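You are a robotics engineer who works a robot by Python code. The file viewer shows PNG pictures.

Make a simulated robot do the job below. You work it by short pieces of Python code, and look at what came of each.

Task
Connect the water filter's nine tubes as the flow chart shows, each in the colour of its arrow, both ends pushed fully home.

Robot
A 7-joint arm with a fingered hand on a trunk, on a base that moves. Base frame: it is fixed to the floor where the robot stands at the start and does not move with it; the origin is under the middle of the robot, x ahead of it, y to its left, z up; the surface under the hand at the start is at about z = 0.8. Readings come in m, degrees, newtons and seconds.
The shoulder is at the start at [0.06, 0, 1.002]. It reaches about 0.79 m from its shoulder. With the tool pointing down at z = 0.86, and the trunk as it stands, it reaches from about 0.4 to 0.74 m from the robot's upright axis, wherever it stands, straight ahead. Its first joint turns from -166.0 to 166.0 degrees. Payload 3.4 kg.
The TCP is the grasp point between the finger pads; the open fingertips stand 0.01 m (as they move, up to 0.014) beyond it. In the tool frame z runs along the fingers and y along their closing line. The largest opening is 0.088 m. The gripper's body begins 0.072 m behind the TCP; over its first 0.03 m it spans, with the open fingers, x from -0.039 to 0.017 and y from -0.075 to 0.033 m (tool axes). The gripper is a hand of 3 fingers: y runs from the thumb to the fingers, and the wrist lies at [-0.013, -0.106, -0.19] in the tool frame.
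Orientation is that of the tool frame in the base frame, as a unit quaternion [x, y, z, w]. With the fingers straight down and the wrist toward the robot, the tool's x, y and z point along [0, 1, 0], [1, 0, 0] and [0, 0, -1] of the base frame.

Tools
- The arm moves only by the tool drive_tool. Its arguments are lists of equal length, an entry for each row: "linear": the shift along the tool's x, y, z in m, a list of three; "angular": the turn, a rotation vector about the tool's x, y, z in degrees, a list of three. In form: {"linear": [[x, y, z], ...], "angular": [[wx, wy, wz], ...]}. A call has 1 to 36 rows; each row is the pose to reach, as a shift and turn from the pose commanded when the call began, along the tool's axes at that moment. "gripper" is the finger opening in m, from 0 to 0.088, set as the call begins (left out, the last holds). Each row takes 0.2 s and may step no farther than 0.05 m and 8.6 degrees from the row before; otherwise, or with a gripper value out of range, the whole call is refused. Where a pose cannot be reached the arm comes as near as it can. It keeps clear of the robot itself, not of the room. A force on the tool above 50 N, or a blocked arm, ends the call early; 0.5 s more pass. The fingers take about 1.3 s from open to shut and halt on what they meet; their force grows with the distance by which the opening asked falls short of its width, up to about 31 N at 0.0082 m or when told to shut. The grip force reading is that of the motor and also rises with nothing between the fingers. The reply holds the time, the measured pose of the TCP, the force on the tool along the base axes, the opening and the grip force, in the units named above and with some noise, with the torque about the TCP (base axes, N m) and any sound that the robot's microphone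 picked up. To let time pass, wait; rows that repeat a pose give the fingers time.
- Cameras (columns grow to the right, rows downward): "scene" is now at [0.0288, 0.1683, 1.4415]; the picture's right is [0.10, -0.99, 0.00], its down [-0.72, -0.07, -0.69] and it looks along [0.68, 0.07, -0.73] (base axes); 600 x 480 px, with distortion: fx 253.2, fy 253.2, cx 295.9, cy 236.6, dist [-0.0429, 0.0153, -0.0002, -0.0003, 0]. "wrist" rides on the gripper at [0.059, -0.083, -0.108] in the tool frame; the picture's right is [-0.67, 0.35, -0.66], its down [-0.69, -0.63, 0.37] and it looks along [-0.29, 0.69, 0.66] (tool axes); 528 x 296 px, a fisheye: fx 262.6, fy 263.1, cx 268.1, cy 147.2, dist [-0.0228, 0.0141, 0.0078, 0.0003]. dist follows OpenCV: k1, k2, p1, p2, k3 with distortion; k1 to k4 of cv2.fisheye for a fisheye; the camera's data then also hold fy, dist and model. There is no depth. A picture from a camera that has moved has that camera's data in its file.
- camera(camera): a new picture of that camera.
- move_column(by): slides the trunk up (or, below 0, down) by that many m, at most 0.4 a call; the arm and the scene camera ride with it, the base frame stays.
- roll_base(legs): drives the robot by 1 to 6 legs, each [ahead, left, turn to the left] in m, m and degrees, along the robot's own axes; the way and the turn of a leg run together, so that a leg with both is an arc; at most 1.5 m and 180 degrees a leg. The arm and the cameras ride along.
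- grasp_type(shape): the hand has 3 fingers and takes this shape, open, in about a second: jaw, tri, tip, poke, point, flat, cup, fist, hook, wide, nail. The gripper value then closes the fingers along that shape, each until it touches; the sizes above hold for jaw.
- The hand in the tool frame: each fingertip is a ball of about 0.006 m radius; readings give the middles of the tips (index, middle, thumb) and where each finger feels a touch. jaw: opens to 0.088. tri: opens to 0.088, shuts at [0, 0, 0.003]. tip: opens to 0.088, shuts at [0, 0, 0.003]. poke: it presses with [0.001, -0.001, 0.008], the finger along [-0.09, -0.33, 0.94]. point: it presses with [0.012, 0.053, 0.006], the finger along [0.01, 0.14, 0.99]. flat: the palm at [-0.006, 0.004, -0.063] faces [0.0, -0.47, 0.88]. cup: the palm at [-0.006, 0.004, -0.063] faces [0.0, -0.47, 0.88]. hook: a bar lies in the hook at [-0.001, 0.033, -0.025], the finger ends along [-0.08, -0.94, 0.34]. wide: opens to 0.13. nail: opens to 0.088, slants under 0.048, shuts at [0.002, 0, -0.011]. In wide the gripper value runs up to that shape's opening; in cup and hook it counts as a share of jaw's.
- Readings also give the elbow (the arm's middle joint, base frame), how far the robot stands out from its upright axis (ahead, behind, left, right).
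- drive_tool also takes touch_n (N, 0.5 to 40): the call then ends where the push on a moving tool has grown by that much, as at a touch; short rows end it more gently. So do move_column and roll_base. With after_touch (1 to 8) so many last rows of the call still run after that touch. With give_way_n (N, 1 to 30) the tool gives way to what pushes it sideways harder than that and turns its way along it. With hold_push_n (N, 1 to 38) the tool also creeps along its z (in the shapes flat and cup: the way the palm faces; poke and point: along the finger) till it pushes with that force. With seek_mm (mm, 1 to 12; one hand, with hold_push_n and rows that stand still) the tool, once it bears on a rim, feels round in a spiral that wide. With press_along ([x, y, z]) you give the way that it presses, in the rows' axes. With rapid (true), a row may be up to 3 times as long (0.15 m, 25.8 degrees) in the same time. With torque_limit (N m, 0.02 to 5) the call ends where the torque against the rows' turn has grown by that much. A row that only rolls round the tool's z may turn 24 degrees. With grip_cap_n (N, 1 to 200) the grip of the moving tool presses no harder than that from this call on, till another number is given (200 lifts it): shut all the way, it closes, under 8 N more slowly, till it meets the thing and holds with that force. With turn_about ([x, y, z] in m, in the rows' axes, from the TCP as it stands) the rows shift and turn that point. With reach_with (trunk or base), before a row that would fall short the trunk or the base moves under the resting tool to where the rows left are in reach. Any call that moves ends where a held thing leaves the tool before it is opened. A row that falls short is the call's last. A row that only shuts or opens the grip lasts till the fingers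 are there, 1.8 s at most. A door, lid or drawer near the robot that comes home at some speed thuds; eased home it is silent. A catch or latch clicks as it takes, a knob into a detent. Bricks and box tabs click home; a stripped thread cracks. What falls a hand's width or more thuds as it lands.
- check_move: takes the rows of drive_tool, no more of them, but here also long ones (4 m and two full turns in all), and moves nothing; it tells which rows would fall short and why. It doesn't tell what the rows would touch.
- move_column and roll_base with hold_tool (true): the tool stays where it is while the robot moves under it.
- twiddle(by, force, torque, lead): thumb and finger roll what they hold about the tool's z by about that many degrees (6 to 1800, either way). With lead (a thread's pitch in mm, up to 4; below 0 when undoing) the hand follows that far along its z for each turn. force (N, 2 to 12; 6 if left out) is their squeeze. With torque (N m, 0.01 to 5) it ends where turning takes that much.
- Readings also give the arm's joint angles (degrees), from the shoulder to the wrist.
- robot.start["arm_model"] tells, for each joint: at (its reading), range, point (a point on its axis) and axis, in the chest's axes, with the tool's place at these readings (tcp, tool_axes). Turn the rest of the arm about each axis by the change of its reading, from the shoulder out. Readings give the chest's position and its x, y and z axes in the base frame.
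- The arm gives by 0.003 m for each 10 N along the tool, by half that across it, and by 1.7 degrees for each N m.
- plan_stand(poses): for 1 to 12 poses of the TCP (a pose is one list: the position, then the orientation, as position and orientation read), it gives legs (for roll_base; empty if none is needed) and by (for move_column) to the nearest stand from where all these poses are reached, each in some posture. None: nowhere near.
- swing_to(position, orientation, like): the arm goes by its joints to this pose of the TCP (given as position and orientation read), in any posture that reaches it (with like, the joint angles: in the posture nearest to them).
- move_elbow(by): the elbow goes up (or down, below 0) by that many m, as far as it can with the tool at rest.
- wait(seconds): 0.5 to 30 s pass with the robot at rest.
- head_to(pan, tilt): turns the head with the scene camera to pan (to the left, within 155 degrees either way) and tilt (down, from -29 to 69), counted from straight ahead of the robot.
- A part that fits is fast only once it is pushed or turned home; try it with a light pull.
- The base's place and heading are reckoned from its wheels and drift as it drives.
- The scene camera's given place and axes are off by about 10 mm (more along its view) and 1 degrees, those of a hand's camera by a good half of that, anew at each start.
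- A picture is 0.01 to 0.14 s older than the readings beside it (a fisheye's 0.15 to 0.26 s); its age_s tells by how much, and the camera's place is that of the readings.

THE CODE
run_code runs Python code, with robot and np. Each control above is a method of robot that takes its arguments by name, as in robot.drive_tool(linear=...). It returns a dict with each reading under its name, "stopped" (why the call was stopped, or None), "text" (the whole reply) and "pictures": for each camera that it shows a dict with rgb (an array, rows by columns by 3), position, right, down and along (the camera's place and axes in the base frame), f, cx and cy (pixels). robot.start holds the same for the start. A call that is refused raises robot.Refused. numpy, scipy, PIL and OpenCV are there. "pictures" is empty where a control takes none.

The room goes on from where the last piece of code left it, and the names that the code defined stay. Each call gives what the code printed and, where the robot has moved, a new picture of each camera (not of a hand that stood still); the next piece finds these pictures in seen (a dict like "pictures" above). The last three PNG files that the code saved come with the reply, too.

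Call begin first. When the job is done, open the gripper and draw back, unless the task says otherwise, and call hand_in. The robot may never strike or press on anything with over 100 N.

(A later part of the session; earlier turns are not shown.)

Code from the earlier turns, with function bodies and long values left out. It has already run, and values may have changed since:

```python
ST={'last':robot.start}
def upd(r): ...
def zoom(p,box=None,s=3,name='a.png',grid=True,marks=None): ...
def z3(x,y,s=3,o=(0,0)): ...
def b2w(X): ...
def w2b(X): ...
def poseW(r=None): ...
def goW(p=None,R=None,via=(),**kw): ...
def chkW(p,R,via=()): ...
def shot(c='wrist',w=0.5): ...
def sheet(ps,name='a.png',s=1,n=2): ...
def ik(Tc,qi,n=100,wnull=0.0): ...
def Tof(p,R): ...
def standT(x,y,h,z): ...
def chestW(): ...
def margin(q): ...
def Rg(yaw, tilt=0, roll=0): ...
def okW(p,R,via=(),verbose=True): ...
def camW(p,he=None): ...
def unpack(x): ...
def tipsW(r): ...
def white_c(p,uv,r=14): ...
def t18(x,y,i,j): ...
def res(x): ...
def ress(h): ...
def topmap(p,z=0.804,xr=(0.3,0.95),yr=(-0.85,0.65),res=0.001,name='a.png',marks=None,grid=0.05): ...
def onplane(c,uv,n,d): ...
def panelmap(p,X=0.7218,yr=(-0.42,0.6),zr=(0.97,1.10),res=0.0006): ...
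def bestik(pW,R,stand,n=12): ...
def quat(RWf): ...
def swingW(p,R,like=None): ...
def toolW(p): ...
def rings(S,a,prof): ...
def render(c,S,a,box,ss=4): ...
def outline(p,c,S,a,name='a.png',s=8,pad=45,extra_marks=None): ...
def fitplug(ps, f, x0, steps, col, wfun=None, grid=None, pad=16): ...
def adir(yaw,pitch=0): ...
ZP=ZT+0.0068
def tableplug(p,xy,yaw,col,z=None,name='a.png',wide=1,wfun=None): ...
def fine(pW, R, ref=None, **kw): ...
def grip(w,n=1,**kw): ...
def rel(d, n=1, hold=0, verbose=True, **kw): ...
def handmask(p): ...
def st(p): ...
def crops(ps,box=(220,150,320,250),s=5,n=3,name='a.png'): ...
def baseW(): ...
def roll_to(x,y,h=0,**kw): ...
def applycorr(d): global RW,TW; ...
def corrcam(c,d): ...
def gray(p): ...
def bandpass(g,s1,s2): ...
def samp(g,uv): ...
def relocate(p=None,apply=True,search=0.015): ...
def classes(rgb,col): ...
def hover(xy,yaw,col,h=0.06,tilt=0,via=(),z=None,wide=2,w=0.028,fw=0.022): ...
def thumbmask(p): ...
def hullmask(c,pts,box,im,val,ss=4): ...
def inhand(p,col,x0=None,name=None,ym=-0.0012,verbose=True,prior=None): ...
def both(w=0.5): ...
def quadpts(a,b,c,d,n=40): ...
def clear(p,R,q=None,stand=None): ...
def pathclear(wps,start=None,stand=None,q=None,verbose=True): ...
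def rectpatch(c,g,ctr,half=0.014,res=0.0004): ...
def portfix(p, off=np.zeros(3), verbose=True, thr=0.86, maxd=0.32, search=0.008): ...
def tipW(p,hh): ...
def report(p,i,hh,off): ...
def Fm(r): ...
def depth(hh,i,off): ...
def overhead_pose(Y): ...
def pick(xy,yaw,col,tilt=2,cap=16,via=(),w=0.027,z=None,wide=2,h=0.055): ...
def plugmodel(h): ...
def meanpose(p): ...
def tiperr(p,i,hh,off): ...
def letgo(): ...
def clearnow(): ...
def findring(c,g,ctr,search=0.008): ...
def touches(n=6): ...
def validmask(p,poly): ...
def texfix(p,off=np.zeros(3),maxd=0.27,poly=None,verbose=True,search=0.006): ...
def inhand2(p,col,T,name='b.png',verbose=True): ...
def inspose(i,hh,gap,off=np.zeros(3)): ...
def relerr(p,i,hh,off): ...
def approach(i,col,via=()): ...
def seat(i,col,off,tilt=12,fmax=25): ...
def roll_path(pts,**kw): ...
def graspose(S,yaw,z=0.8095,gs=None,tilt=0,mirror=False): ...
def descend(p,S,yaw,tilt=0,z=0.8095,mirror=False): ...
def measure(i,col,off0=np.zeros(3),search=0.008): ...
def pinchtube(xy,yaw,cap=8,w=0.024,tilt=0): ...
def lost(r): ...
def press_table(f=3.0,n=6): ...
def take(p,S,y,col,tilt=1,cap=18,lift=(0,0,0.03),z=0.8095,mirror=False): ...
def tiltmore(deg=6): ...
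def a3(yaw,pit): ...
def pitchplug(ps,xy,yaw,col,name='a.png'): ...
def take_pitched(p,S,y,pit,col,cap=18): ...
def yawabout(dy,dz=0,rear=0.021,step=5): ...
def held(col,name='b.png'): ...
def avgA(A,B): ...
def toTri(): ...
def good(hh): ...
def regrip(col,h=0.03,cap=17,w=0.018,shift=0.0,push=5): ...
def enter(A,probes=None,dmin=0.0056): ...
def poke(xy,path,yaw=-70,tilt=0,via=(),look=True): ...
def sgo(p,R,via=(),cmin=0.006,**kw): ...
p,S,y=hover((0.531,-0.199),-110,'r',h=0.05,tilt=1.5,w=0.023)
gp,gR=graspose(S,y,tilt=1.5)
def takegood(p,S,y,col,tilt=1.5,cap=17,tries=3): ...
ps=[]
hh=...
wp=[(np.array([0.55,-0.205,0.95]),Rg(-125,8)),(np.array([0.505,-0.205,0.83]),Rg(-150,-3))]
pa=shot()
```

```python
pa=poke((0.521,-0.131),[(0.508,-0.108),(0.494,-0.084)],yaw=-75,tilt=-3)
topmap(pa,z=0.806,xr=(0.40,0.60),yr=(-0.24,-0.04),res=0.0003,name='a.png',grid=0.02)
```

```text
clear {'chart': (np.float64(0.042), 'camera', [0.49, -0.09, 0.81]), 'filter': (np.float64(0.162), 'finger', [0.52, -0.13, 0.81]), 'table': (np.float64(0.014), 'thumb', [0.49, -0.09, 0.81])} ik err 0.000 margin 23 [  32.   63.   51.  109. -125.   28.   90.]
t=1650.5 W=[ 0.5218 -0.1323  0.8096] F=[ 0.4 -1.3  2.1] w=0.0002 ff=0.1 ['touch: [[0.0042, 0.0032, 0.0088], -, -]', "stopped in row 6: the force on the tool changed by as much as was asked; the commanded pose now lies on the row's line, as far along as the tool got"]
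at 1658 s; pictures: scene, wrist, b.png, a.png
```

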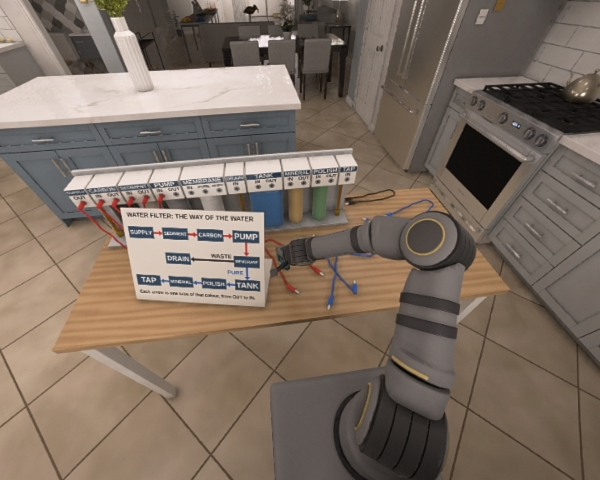

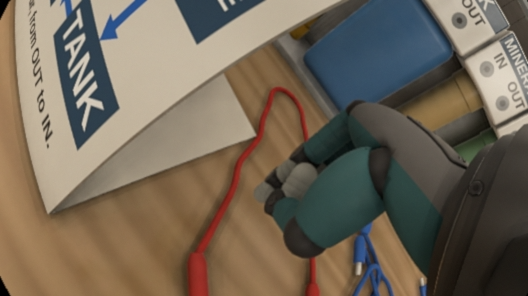

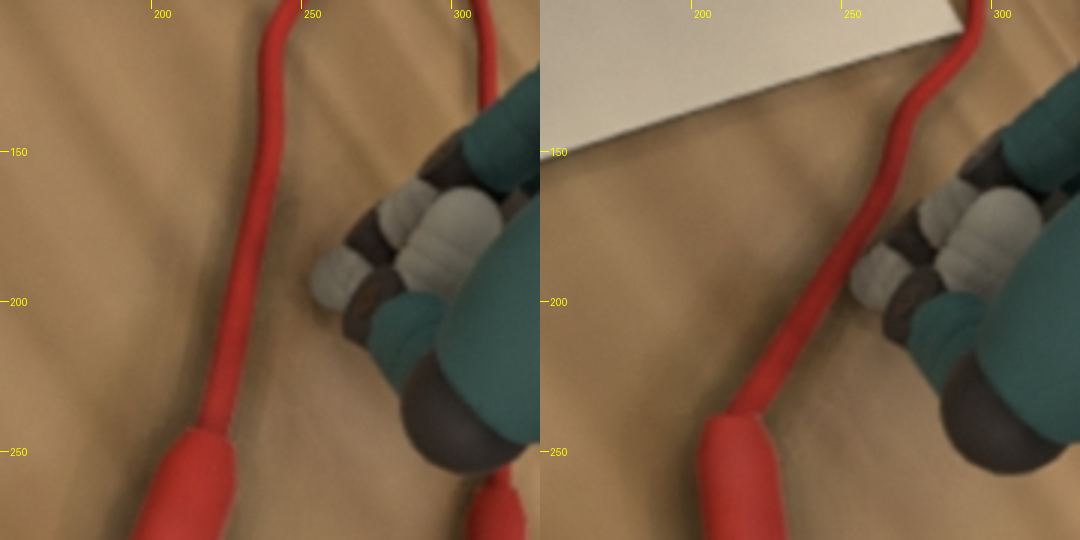

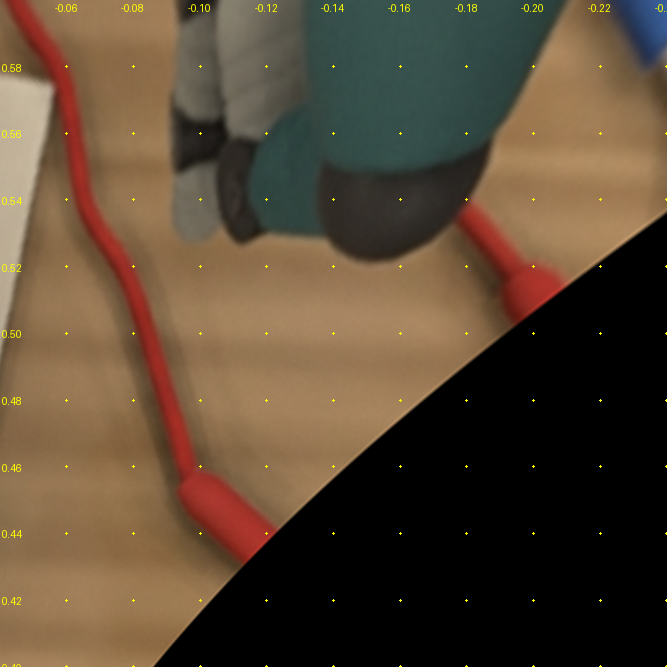

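```python
rel([-0.03,-0.04,0.01],2,verbose=False)
upd(robot.grasp_type(shape='tri')); upd(robot.drive_tool(linear=[[0,0,0]],angular=[[0,0,0]],gripper=0.024,grip_cap_n=17))
p,S,y=hover((0.435,-0.121),-127,'r',h=0.05,tilt=1.5,w=0.023)
gp,gR=graspose(S,y,tilt=1.5); c=clear(gp,gR); print(c)
if c['chart'][0]>0.012:
    hh=takegood(p,S,y,'r')
```

```text
t=1663.7 p=[0.4627 0.0421 0.8596] F=[0.2, -0.1, 0.5] w=0.0233 ff=0.1 q=[28.6, 52.5, 58.7, 120.8, -103.1, 67.7, 128.8] stopped=None err mm [-0.4  0.9  0.1] deg 0.5 ["joints allow a turn about the tool's z of: [150.0, -360.0]"]
plug [ 0.4356 -0.1196  0.8063] yaw -131.0 loss 187.2
{'chart': (np.float64(0.015364382601687637), 'camera'), 'filter': (np.float64(0.24045370599606714), 'finger'), 'table': (np.float64(0.014994859874633346), 'thumb')}
{'chart': (0.015, 'camera'), 'filter': (0.24, 'finger'), 'table': (0.015, 'thumb')}
  lateral err [2.3 0.1] h 0.0115
t=1667.3 W=[ 0.4416 -0.1115  0.8107] F=[0.1 0.8 2.2] w=0.0237 ff=0.1 ['touch: [-, -, [0.0024, -0.0211, 0.0102]]', "stopped in row 6: the force on the tool changed by as much as was asked; the commanded pose now lies on the row's line, as far along as the tool got"]
  on table z 0.8106 Fz 3.4 [None, None, [0.0025, -0.022, 0.0105]]
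  t=1673.8 w=0.0042 ff=17.4 ti
  in hand: shoulder -11.2 z 4.6 pitch 4.5 kink 15 | touch y -1.6 z 3.9 yaw 2.0 pitch -7.7 tip [-27.2  -2.5   5. ] loss 5
  GRIP DOUBTFUL
  on table z 0.8091 Fz 3.2 [[0.011, 0.0147, 0.01], None, None]
  closed w 0.0055 [[0.0076, 0.0089, 0.0038], [-0.0064, 0.0083, 0.0036], [-0.0001, -0.0115, 0.0029]]
  t=1685.0 w=0.0048 ff=16.9 ti
  in hand: shoulder -5.9 z 4.0 pitch -20.0 kink -8 | touch y -1.2 z 3.7 yaw 5.4 pitch -16.0 tip [-21.   -3.3  -2.1] loss 13
  GRIP DOUBTFUL
  on table z 0.8103 Fz 4.4 [[0.0111, 0.0148, 0.01], None, [0.0035, -0.0181, 0.0099]]
  closed w 0.0075 [[0.0074, 0.0086, 0.0031], [-0.0082, 0.0107, 0.0034], [0.0004, -0.0119, 0.0028]]
  t=1696.7 w=0.0067 ff=17.2 ti
  in hand: shoulder -9.4 z 4.3 pitch 4.5 kink 33 | touch y -1.2 z 3.1 yaw -6.9 pitch -3.0 tip [-25.2   1.9   4.7] loss 5
  GRIP DOUBTFUL
  on table z 0.8099 Fz 3.5 [[0.0111, 0.0156, 0.01], None, None]
  closed w 0.0094 [[0.0072, 0.0104, 0.0025], [-0.0081, 0.0105, 0.0027], [-0.0002, -0.0105, 0.0011]]
  t=1708.7 w=0.0090 ff=17.0 ti
  in hand: shoulder -10.9 z 3.9 pitch 0.6 kink 38 | touch y -0.7 z 2.7 yaw 2.2 pitch 3.9 tip [-26.9  -1.7   3.6] loss 3
at 1709 s; pictures: scene, wrist, a.png, b.png
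```

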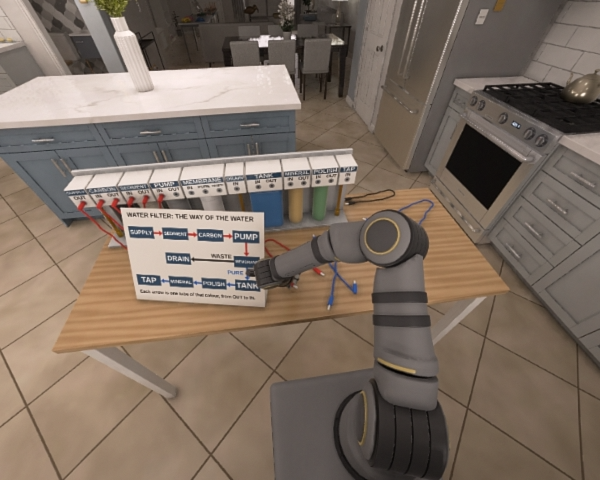

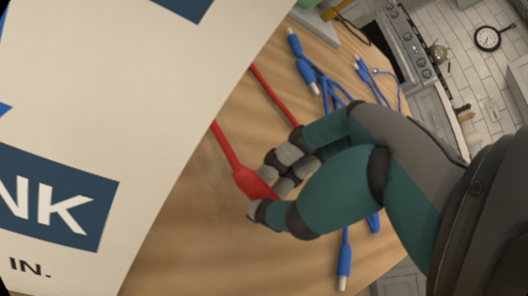

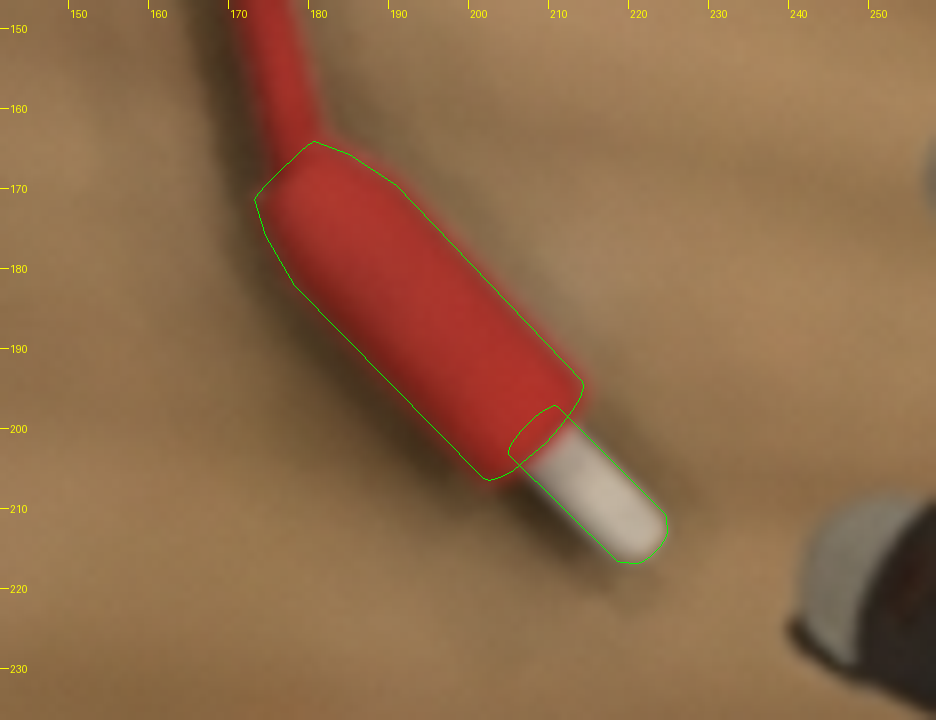

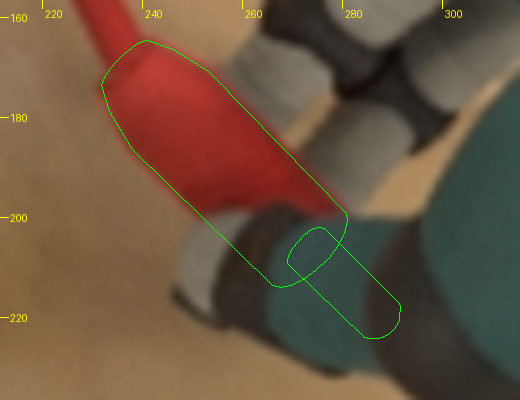

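```python
wp=[(np.array([0.44,-0.14,0.87]),Rg(-108,1)),(np.array([0.50,-0.16,0.97]),Rg(-85,1))]
pathclear(wp)
r=sgo(*wp[-1],via=wp[:-1],step=0.02,hold=1,verbose=False)
hh=held('r'); good(hh)
```

```text
clear {'chart': (np.float64(0.044), 'camera', [0.44, -0.12, 0.85]), 'filter': (np.float64(0.177), 'finger', [0.5, -0.16, 0.97]), 'table': (np.float64(0.053), 'thumb', [0.44, -0.12, 0.85])} ik err 0.000 margin 22 [ 51.  37.  67. 113. -79.  31.  59.]
  t=1712.6 w=0.0090 ff=16.7 ti
  in hand: shoulder -10.4 z 4.0 pitch 1.6 kink -12 | touch y -0.5 z 2.4 yaw -0.5 pitch 1.7 tip [-26.4  -0.3   3.6] loss 8
  grip good
at 1713 s; pictures: scene, wrist, b.png
```

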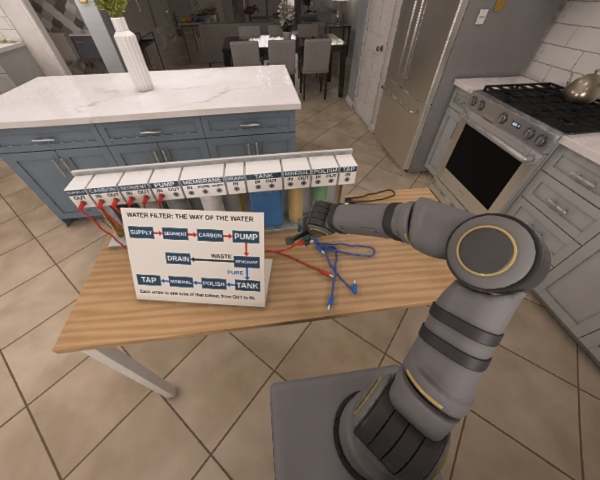

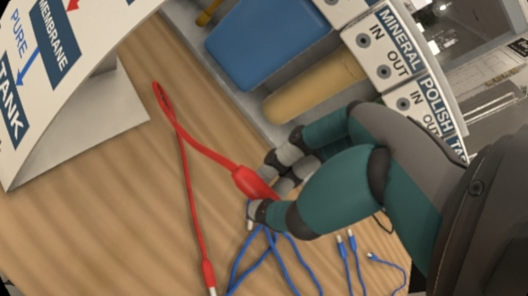

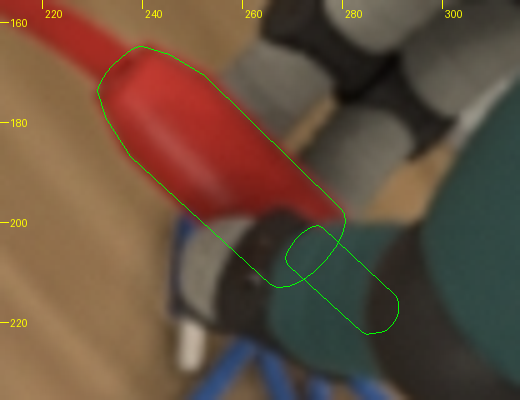

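```python
wp=[(np.array([0.54,-0.15,1.02]),Rg(-45,3)),(np.array([0.56,-0.15,1.04]),Rg(-5,2))]
pathclear(wp)
r=sgo(*wp[-1],via=wp[:-1],step=0.02,astep=7,hold=1,verbose=False)
for k in range(3):
    hh=held('r')
    if hh is None or hh['x'][2]<-8: break
ps=shot('scene'); zoom(ps,(220,130,400,330),s=4,name='a.png')
```

```text
clear {'chart': (np.float64(0.06), 'finger', [0.55, -0.15, 1.03]), 'filter': (np.float64(0.139), 'palm', [0.56, -0.15, 1.04]), 'table': (np.float64(0.187), 'thumb', [0.51, -0.16, 0.98])} ik err 0.000 margin 31 [ 33.  77.  94.  51. -49.  84. -65.]
  t=1717.1 w=0.0084 ff=17.2 ti
  in hand: shoulder -10.6 z 4.2 pitch 5.9 kink 59 | touch y -0.4 z 2.6 yaw -4.4 pitch -3.5 tip [-26.5   1.6   4.9] loss 39
  t=1718.2 w=0.0085 ff=16.8 ti
  in hand: shoulder -11.2 z 4.1 pitch 1.9 kink 65 | touch y -0.6 z 2.6 yaw 1.5 pitch 0.4 tip [-27.2  -1.3   3.8] loss 36
  t=1719.4 w=0.0085 ff=16.0 ti
  in hand: shoulder -12.2 z 4.2 pitch 0.5 kink -97 | touch y -0.5 z 2.5 yaw 3.5 pitch 4.6 tip [-28.2  -2.2   3.7] loss 31
at 1720 s; pictures: scene, wrist, b.png, a.png
```

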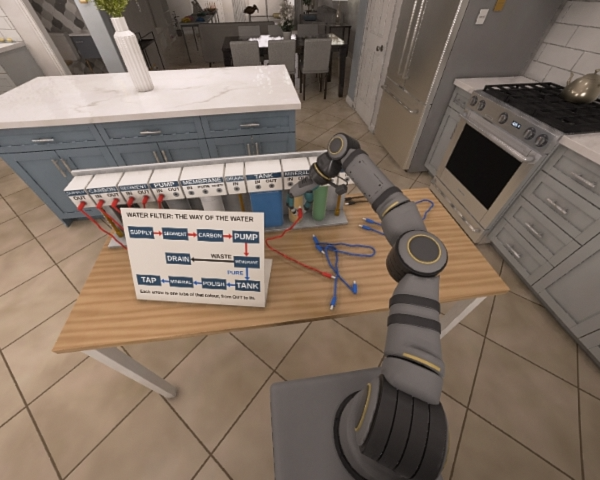

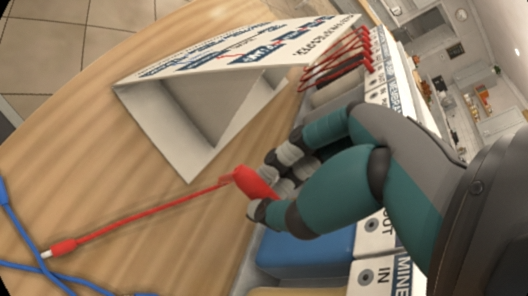

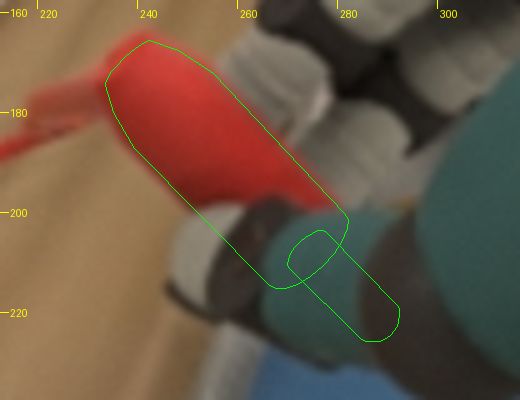

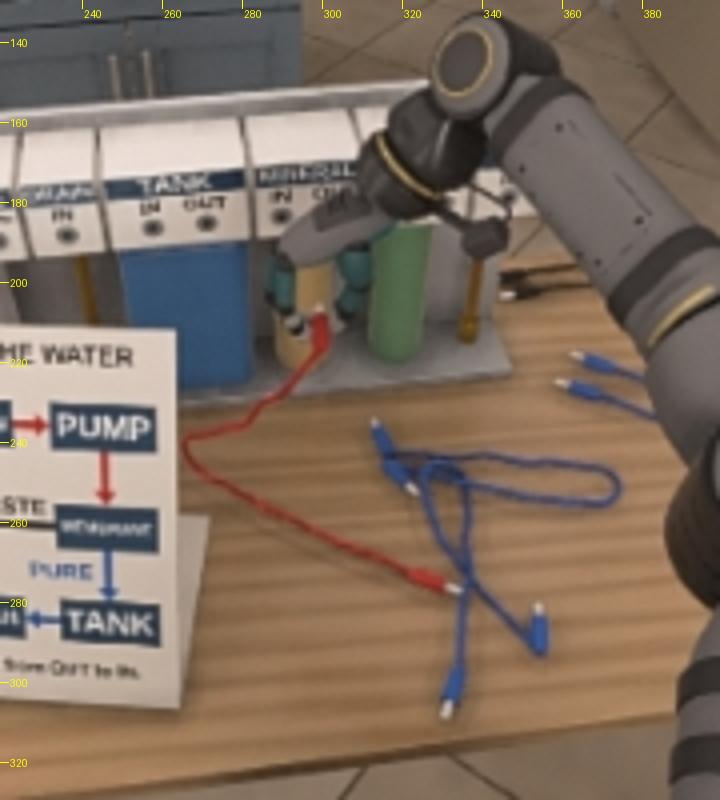

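```python
upd(robot.drive_tool(linear=[[0,0,0]],angular=[[0,0,0]],grip_cap_n=16))
roll_to(0.15,-0.21,0,hold_tool=True)
r=sgo(np.array([0.66,-0.12,1.085]),Rg(0,0),step=0.02,hold=1,verbose=False)
p0=shot('scene')
roll_to(0.15,0.01,0,touch_n=8)
r=upd(robot.head_to(pan=-5,tilt=48))
p1=relocate(); print(poseW()[0])
hh=held('r'); good(hh)
```

```text
base [ 0.1546 -0.2076  0.2913] stopped None ['touch: [[0.0056, 0.0073, 0.0029], [-0.0085, 0.0068, 0.0032], [-0.0006, -0.0069, 0.0018]]'] w 0.0095
base [0.151  0.0122 0.1625] stopped None ['touch: [[0.0065, 0.0057, 0.0032], [-0.0096, 0.0061, 0.0033], [-0.0009, -0.0073, 0.0017]]'] w 0.0089
relocate [ 0.0007 -0.0041 -0.0886] scores [0.07 0.13 0.92 0.98 0.99 0.36 0.73 0.96 0.94 0.94 0.92 0.96]
base [0.153  0.0078 0.0739]
[0.659  0.0939 1.086 ]
  t=1738.5 w=0.0091 ff=16.0 ti
  in hand: shoulder -12.6 z 3.8 pitch 2.1 kink -91 | touch y -1.2 z 2.5 yaw 0.1 pitch 2.1 tip [-28.5  -1.3   3.9] loss 15
  grip good
at 1739 s; pictures: scene, wrist, b.png
```

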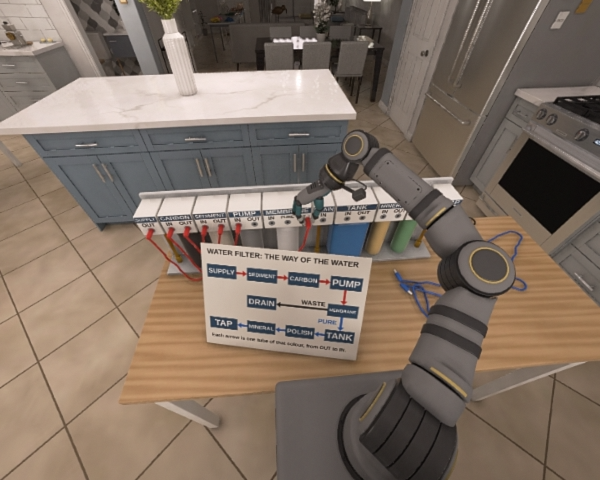

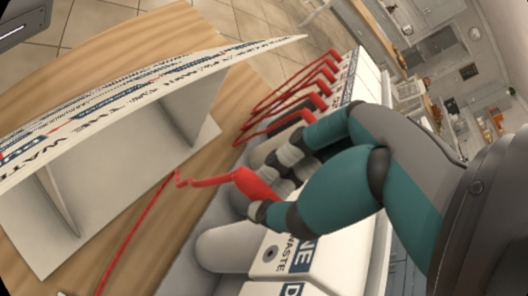

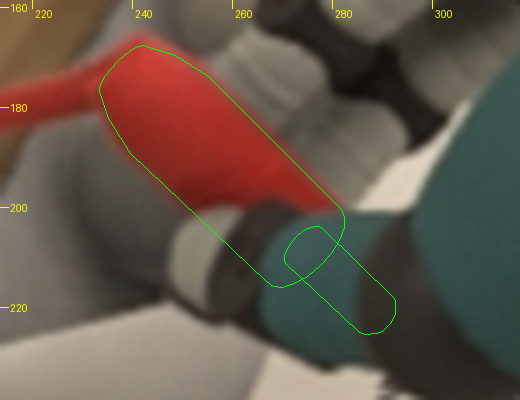

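```python
def approach(i,col,via=(),low=False,gap=0.033):
    hh=dict(S=np.array([-0.013,-0.001,0.0035]),a=np.array([-1,0,0.]))
    pp,R=inspose(i,hh,gap)
    wp=list(via)+([] if low else [(pp+[0.005,0,0.06],R)])+[(pp,R)]
    w,_,_=pathclear(wp)
    r=sgo(pp,R,via=wp[:-1],step=0.015,astep=6,hold=1,verbose=False)
    if r['stopped']: print(r['stopped']); return None
    return measure(i,col)
A=approach(7,'r',via=[(np.array([0.658,0.10,1.03]),Rg(0,0))],low=True)
```

```text
clear {'chart': (np.float64(0.049), 'finger', [0.66, 0.19, 1.03]), 'filter': (np.float64(0.043), 'palm', [0.66, 0.19, 1.03]), 'table': (np.float64(0.232), 'thumb', [0.66, 0.19, 1.03])} ik err 0.000 margin 36 [ 37.  74.  93.  81. -48.  70. -48.]
  texfix mm [ 1.8 -1.7 -0.2] n 2541 rms 0.35
  ring mm [ 1.8 -1.6 -0. ] 0.97
  in hand: shoulder -8.1 z 3.5 pitch 5.9 kink -110 | touch y -1.0 z 2.8 yaw -0.5 pitch -2.6 tip [-24.1  -0.8   4.5] loss 26
at 1743 s; pictures: scene, wrist, b.png, a.png
```

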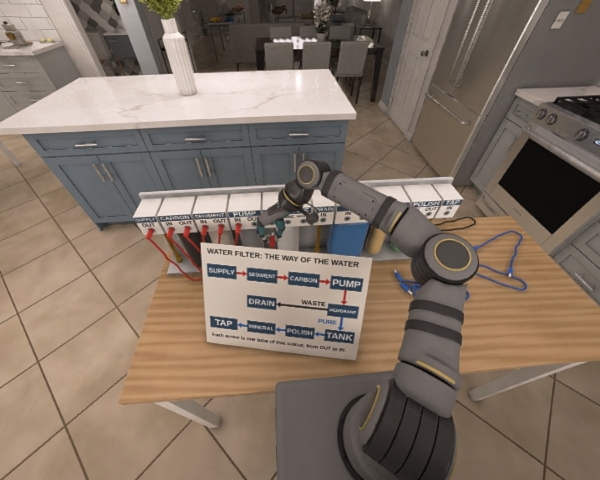

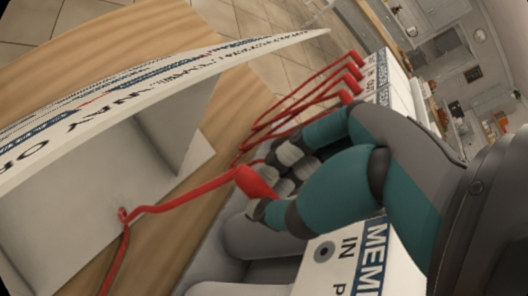

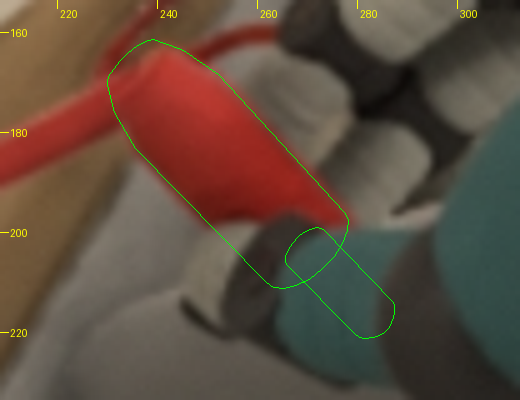

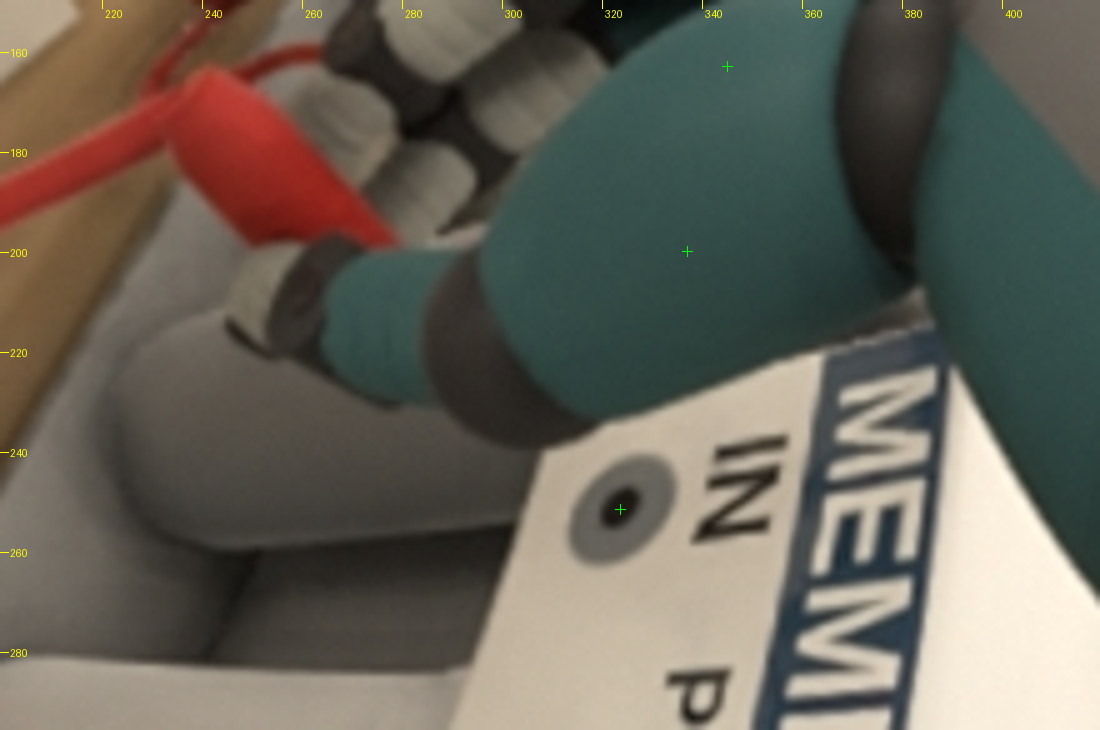

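```python
A['hh']=dict(S=np.array([-0.0115,-0.0011,0.0031]),a=np.array([-np.cos(np.radians(2.5)),0,np.sin(np.radians(2.5))]),x=A['hh']['x'],loss=0)
ok=enter(A); print(ok)
```

```text
at gap [[-2.6, 1.7, -0.9], [-2.7, 1.7, -0.9]]
  probe [0. 0.] tip-port [ 6.2  1.3 -0.7] [-1.   0.4 -0.4] touch w 0.0089
    6.6 [-2.6 -0.1 -0.4] ;    7.2 [-4.  -0.8 -0.7] ;    7.9 [-5.5 -0.7  0.5] ;    10.1 [-5.  -1.8  0.2] ;    10.0 [-6.9 -0.8  0.7] ;
  final tip-port [10.7  1.7 -1.5] w 0.0089
True
at 1753 s; pictures: scene, wrist, c.png
```

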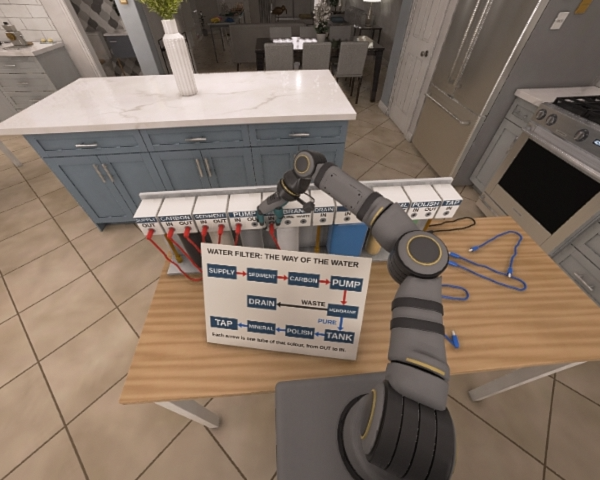

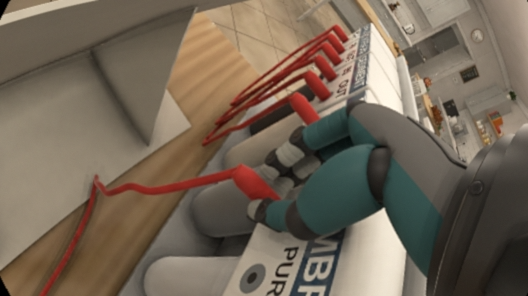

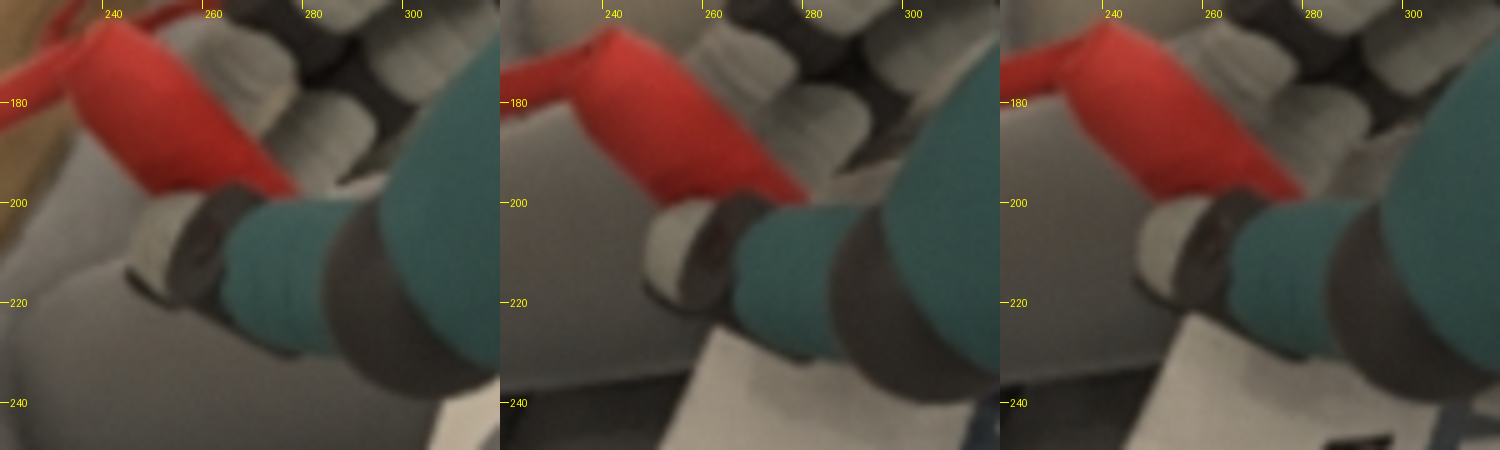

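```python
def deeper(A,tilt=3):
    tiltmore(tilt)
    for k in range(3):
        r=rel([0.0012,0,0],1,hold=2,verbose=False); F=Fm(r); print(' ',depth(A['hh'],A['i'],A['off']).round(1),F.round(1),r['width'])
        if F[0]<-7.5: break
deeper(A)
letgo()
pw=shot(); zoom(pw,(180,130,380,296),s=4,name='a.png')
```

```text
tilted F [-6.2  0.3  0. ] w 0.0085 [10.1  2.8 -0.4]
  [10.3  2.8 -0.4] [-7.1  0.6 -0.4] 0.0088
  [11.9  3.  -0.8] [-8.  -0.7 -0.2] 0.0086
at 1760 s; pictures: scene, wrist, a.png
```

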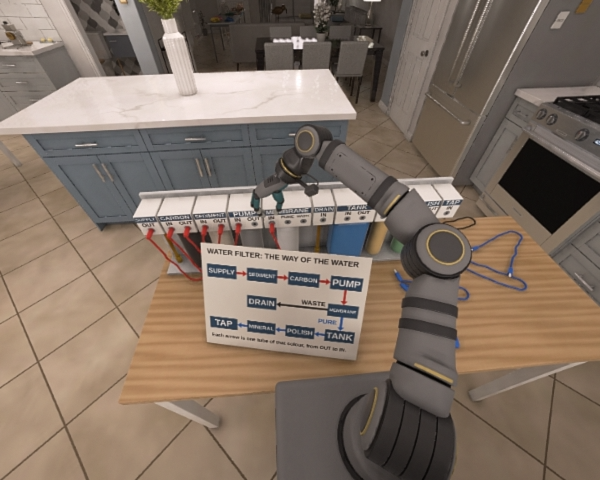

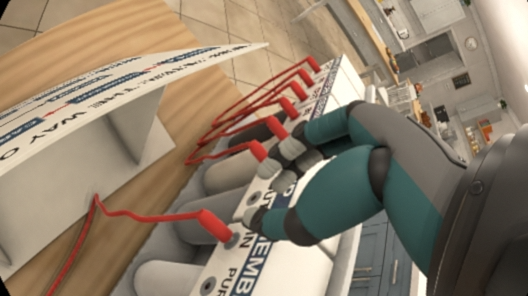

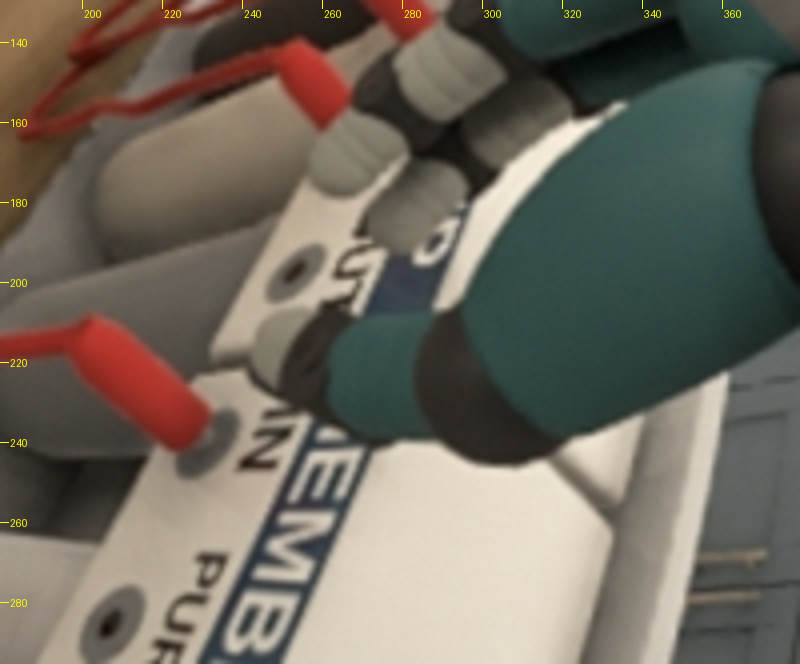

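```python
seat(7,'r',A['off']+[0.001,0,0],tilt=10)
toTri()
r=sgo(np.array([0.66,-0.02,1.13]),Rg(-15,0),hold=1,verbose=False)
pw=shot(); topmap(pw,z=0.806,xr=(0.50,0.76),yr=(-0.15,0.25),res=0.0005,name='a.png',grid=0.02)
```

```text
tips [[0.0022, 0.0021, 0.0035], [-0.0067, -0.0021, -0.0433], [-0.0007, -0.0035, 0.0023]]
clear {'chart': (np.float64(0.039), 'camera', [0.67, 0.19, 1.02]), 'filter': (np.float64(0.016), 'tip', [0.69, 0.19, 1.02]), 'table': (np.float64(0.23), 'thumb', [0.67, 0.19, 1.02])} ik err 0.000 margin 46 [ 38.  72.  92.  82. -51.  62. -53.]
  texfix mm [ 1.7 -2.3 -0.3] n 1862 rms 0.43
  to axis [ -1.9  -0.1 -19. ]
  contact at [-0.0503  0.0011  0.0026] touch
-0.6:4  -0.1:6  1.1:7  1.5:9  1.4:12  2.3:12  5.4:12 ['heard: snap'] 7.7:11  7.8:11  8.1:14  7.4:16  7.7:20  8.0:23  7.8:25  8.0:27  
  F [-27.5  -5.3   0.8] SNAP
at 1807 s; pictures: scene, wrist, c.png, a.png
```

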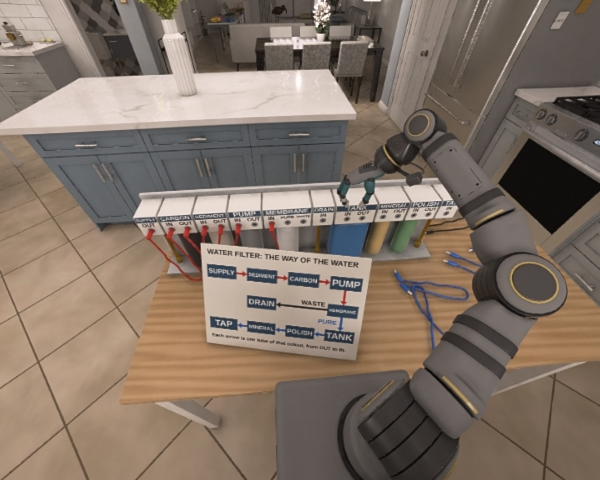

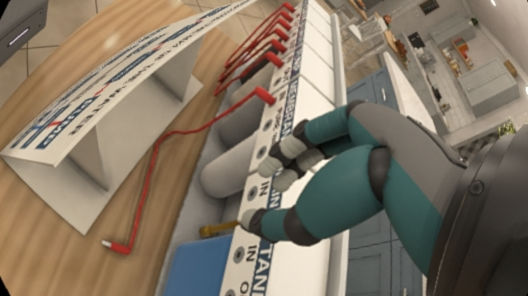

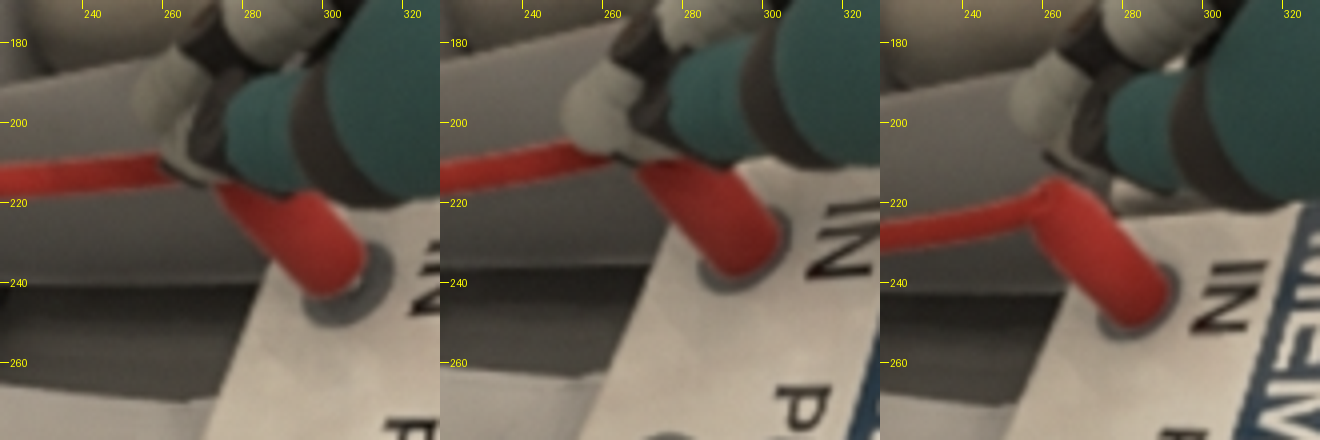

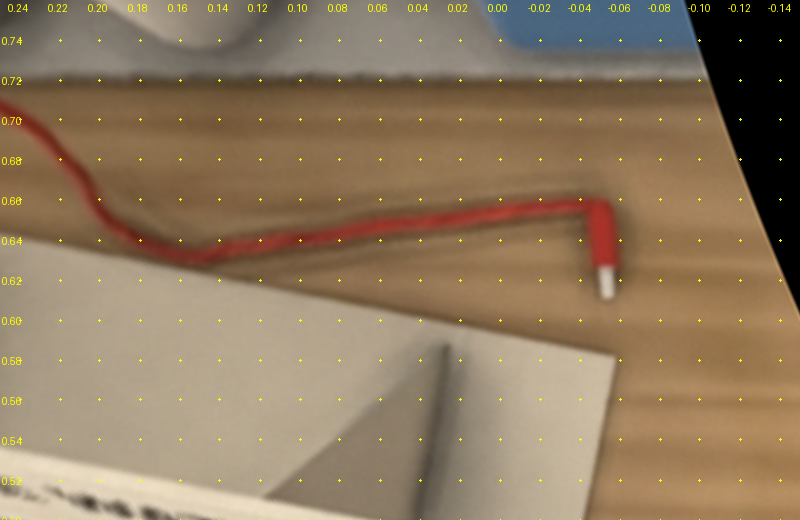

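```python
roll_to(0.14,-0.24,0)
ps=relocate(); print(poseW()[0],ST['last']['joint angles'])
pa=poke((0.617,-0.036),[(0.617,-0.062),(0.630,-0.085),(0.648,-0.096)],yaw=-15,tilt=0,via=[(np.array([0.62,-0.2,0.95]),Rg(-15,0)),(np.array([0.62,-0.1,0.87]),Rg(-15,0))])
```

```text
base [ 0.1396 -0.2375 -0.3613] stopped None [] w 0.0229
relocate [ 0.0004  0.0011 -0.0974] scores [0.88 0.93 0.95 0.98 0.98 0.95 0.94 0.95 0.91 0.88 0.91 0.96]
base [ 0.1396 -0.2363 -0.4587]
[ 0.6483 -0.2711  1.1316] [60.3, 66.5, 102.3, 71.3, -39.7, 87.0, -53.8]
clear {'chart': (np.float64(0.054), 'camera', [0.62, -0.04, 0.86]), 'filter': (np.float64(0.035), 'wrist', [0.65, -0.1, 0.81]), 'table': (np.float64(0.014), 'thumb', [0.65, -0.1, 0.81])} ik err 0.000 margin 30 [ 44.  88.  71.  92. -63.  40. -43.]
t=1818.8 W=[ 0.6194 -0.037   0.8084] F=[-0.7 -0.7  2.1] w=0.0001 ff=0.1 ['touch: [[0.0046, 0.0009, 0.0084], -, -]', "stopped in row 6: the force on the tool changed by as much as was asked; the commanded pose now lies on the row's line, as far along as the tool got"]
stopped in row 3: the force on the tool changed by as much a
at 1827 s; pictures: scene, wrist, b.png, a.png
```

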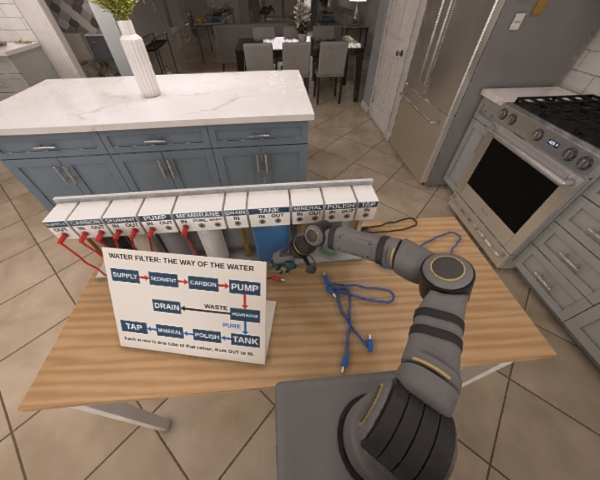

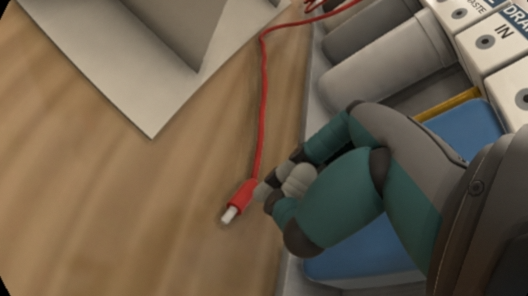

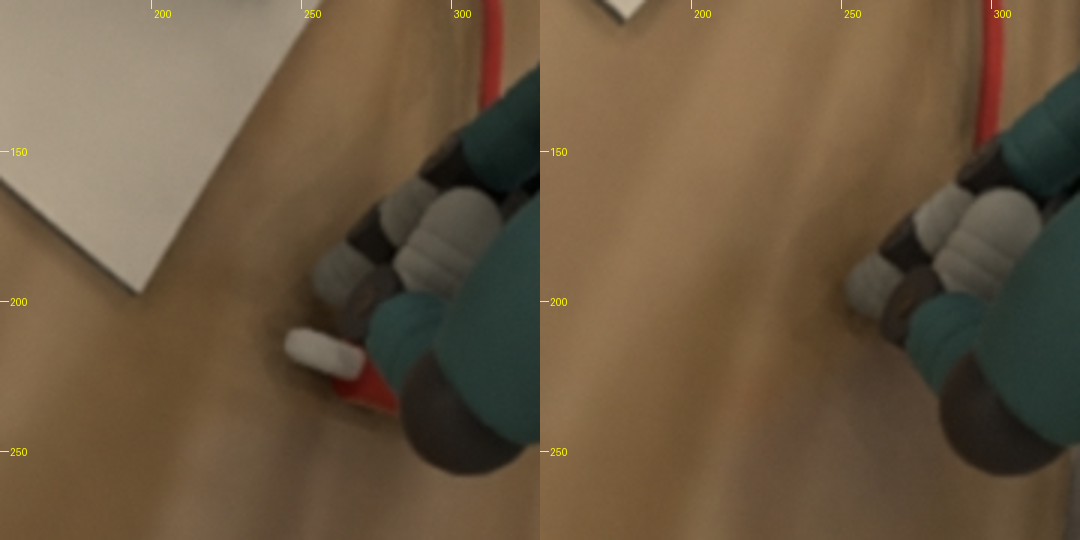

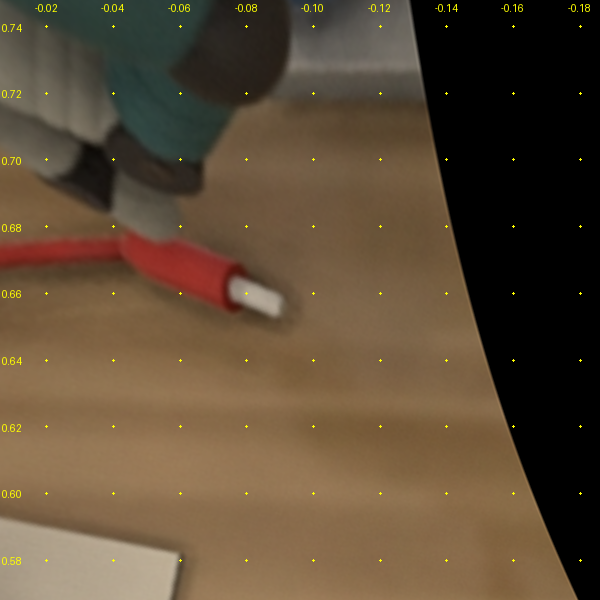

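```python
pa=poke((0.687,-0.022),[(0.655,-0.026),(0.618,-0.032)],yaw=-15,tilt=10)
topmap(pa,z=0.806,xr=(0.56,0.74),yr=(-0.14,0.04),res=0.0003,name='a.png',grid=0.02)
```

```text
clear {'chart': (np.float64(0.047), 'finger', [0.62, -0.03, 0.81]), 'filter': (np.float64(0.014), 'tip', [0.69, -0.02, 0.81]), 'table': (np.float64(0.014), 'thumb', [0.62, -0.03, 0.81])} ik err 0.000 margin 34 [ 32.  71.  58. 106. -82.  17. -10.]
t=1832.3 W=[ 0.6864 -0.0216  0.81  ] F=[0.1 0.7 0.1] w=0.0001 ff=0.0 ["stopped in row 6: the force on the tool changed by as much as was asked; the commanded pose now lies on the row's line, as far along as the tool got"]
at 1842 s; pictures: scene, wrist, b.png, a.png
```

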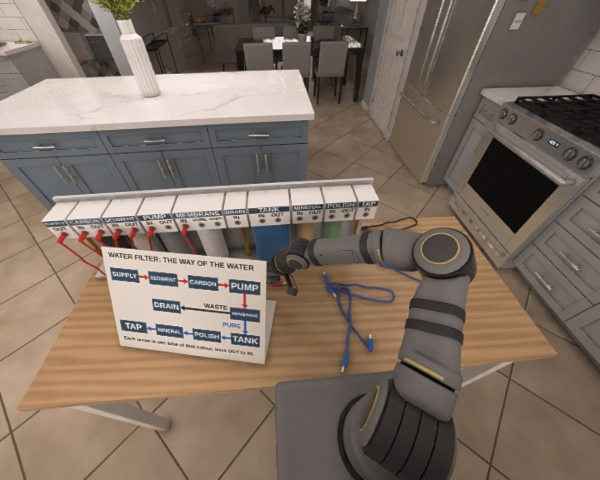

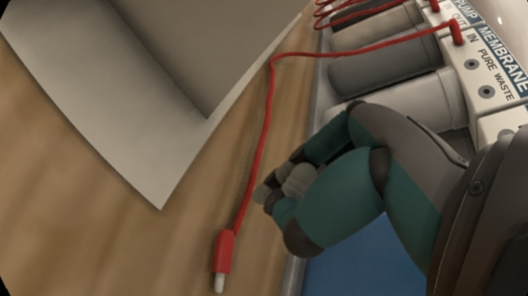

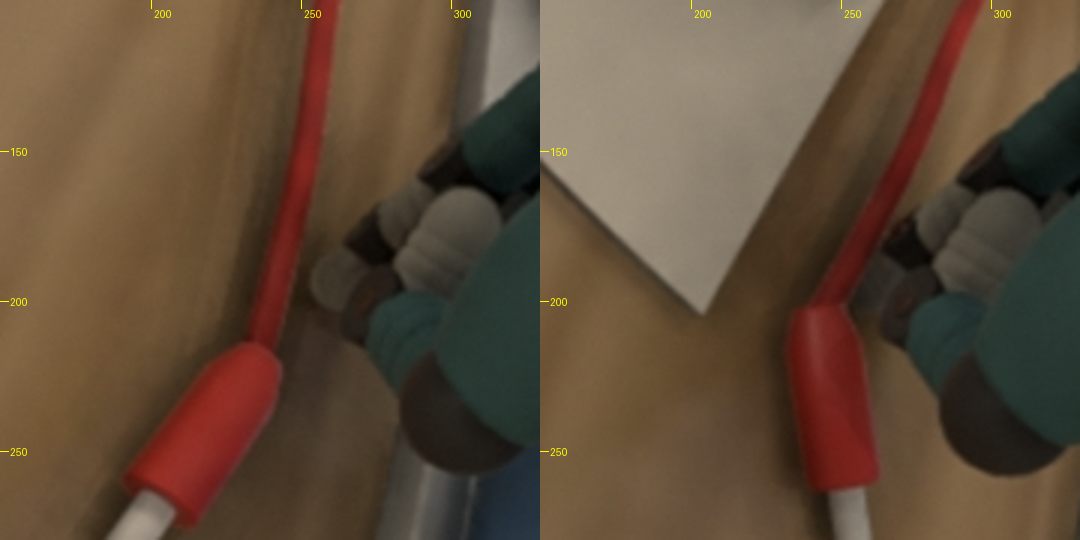

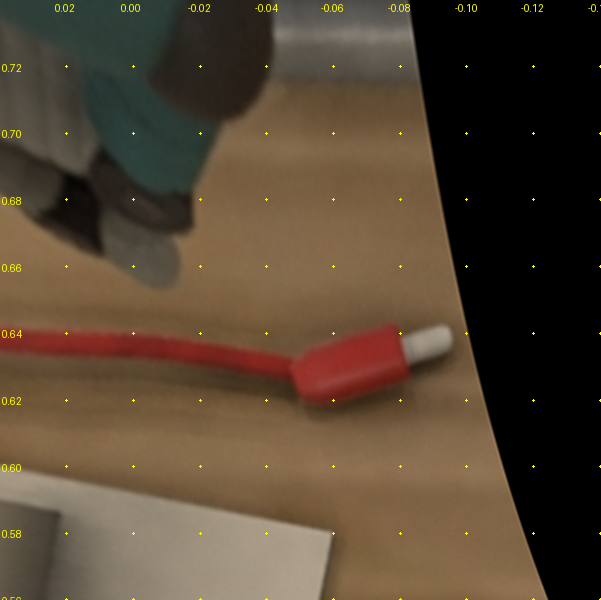

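```python
r=sgo(np.array([0.645,-0.12,0.87]),Rg(-30,2),step=0.02,verbose=False)
upd(robot.grasp_type(shape='tri')); upd(robot.drive_tool(linear=[[0,0,0]],angular=[[0,0,0]],gripper=0.024,grip_cap_n=17))
for ty in (-75,-68,-60):
    gp,gR=graspose([0.635,-0.081,ZP],ty,tilt=1.5)
    print(ty,[{k:(round(float(v[0]),3),v[1]) for k,v in clear(gp+d,gR).items() if k!='table'} for d in ([0,0,0],[0,0,0.02],np.array([0,0,0.04])+adir(ty)*0.03)])
p,S,y=hover((0.635,-0.081),-72,'r',h=0.04,tilt=1.5,w=0.023,fw=0.03)
```

```text
-75 [{'chart': (0.015, 'wrist'), 'filter': (0.056, 'finger')}, {'chart': (0.01, 'wrist'), 'filter': (0.058, 'finger')}, {'chart': (0.024, 'camera'), 'filter': (0.051, 'finger')}]
-68 [{'chart': (0.028, 'wrist'), 'filter': (0.057, 'finger')}, {'chart': (0.019, 'camera'), 'filter': (0.06, 'finger')}, {'chart': (0.029, 'camera'), 'filter': (0.049, 'finger')}]
-60 [{'chart': (0.031, 'camera'), 'filter': (0.059, 'finger')}, {'chart': (0.021, 'camera'), 'filter': (0.063, 'finger')}, {'chart': (0.038, 'camera'), 'filter': (0.048, 'finger')}]
t=1853.3 p=[0.6466 0.15   0.8487] F=[-0.2, 0.3, 0.2] w=0.0230 ff=0.2 q=[-27.9, 35.9, -12.6, 116.6, -29.9, -10.6, 32.7] stopped=None err mm [-1.2 -0.4 -0.8] deg 0.4 ["joints allow a turn about the tool's z of: [180.0, -10.0]"]
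plug [ 0.675  -0.133   0.8063] yaw -26.7 loss 646.5
at 1854 s; pictures: scene, wrist, a.png
```

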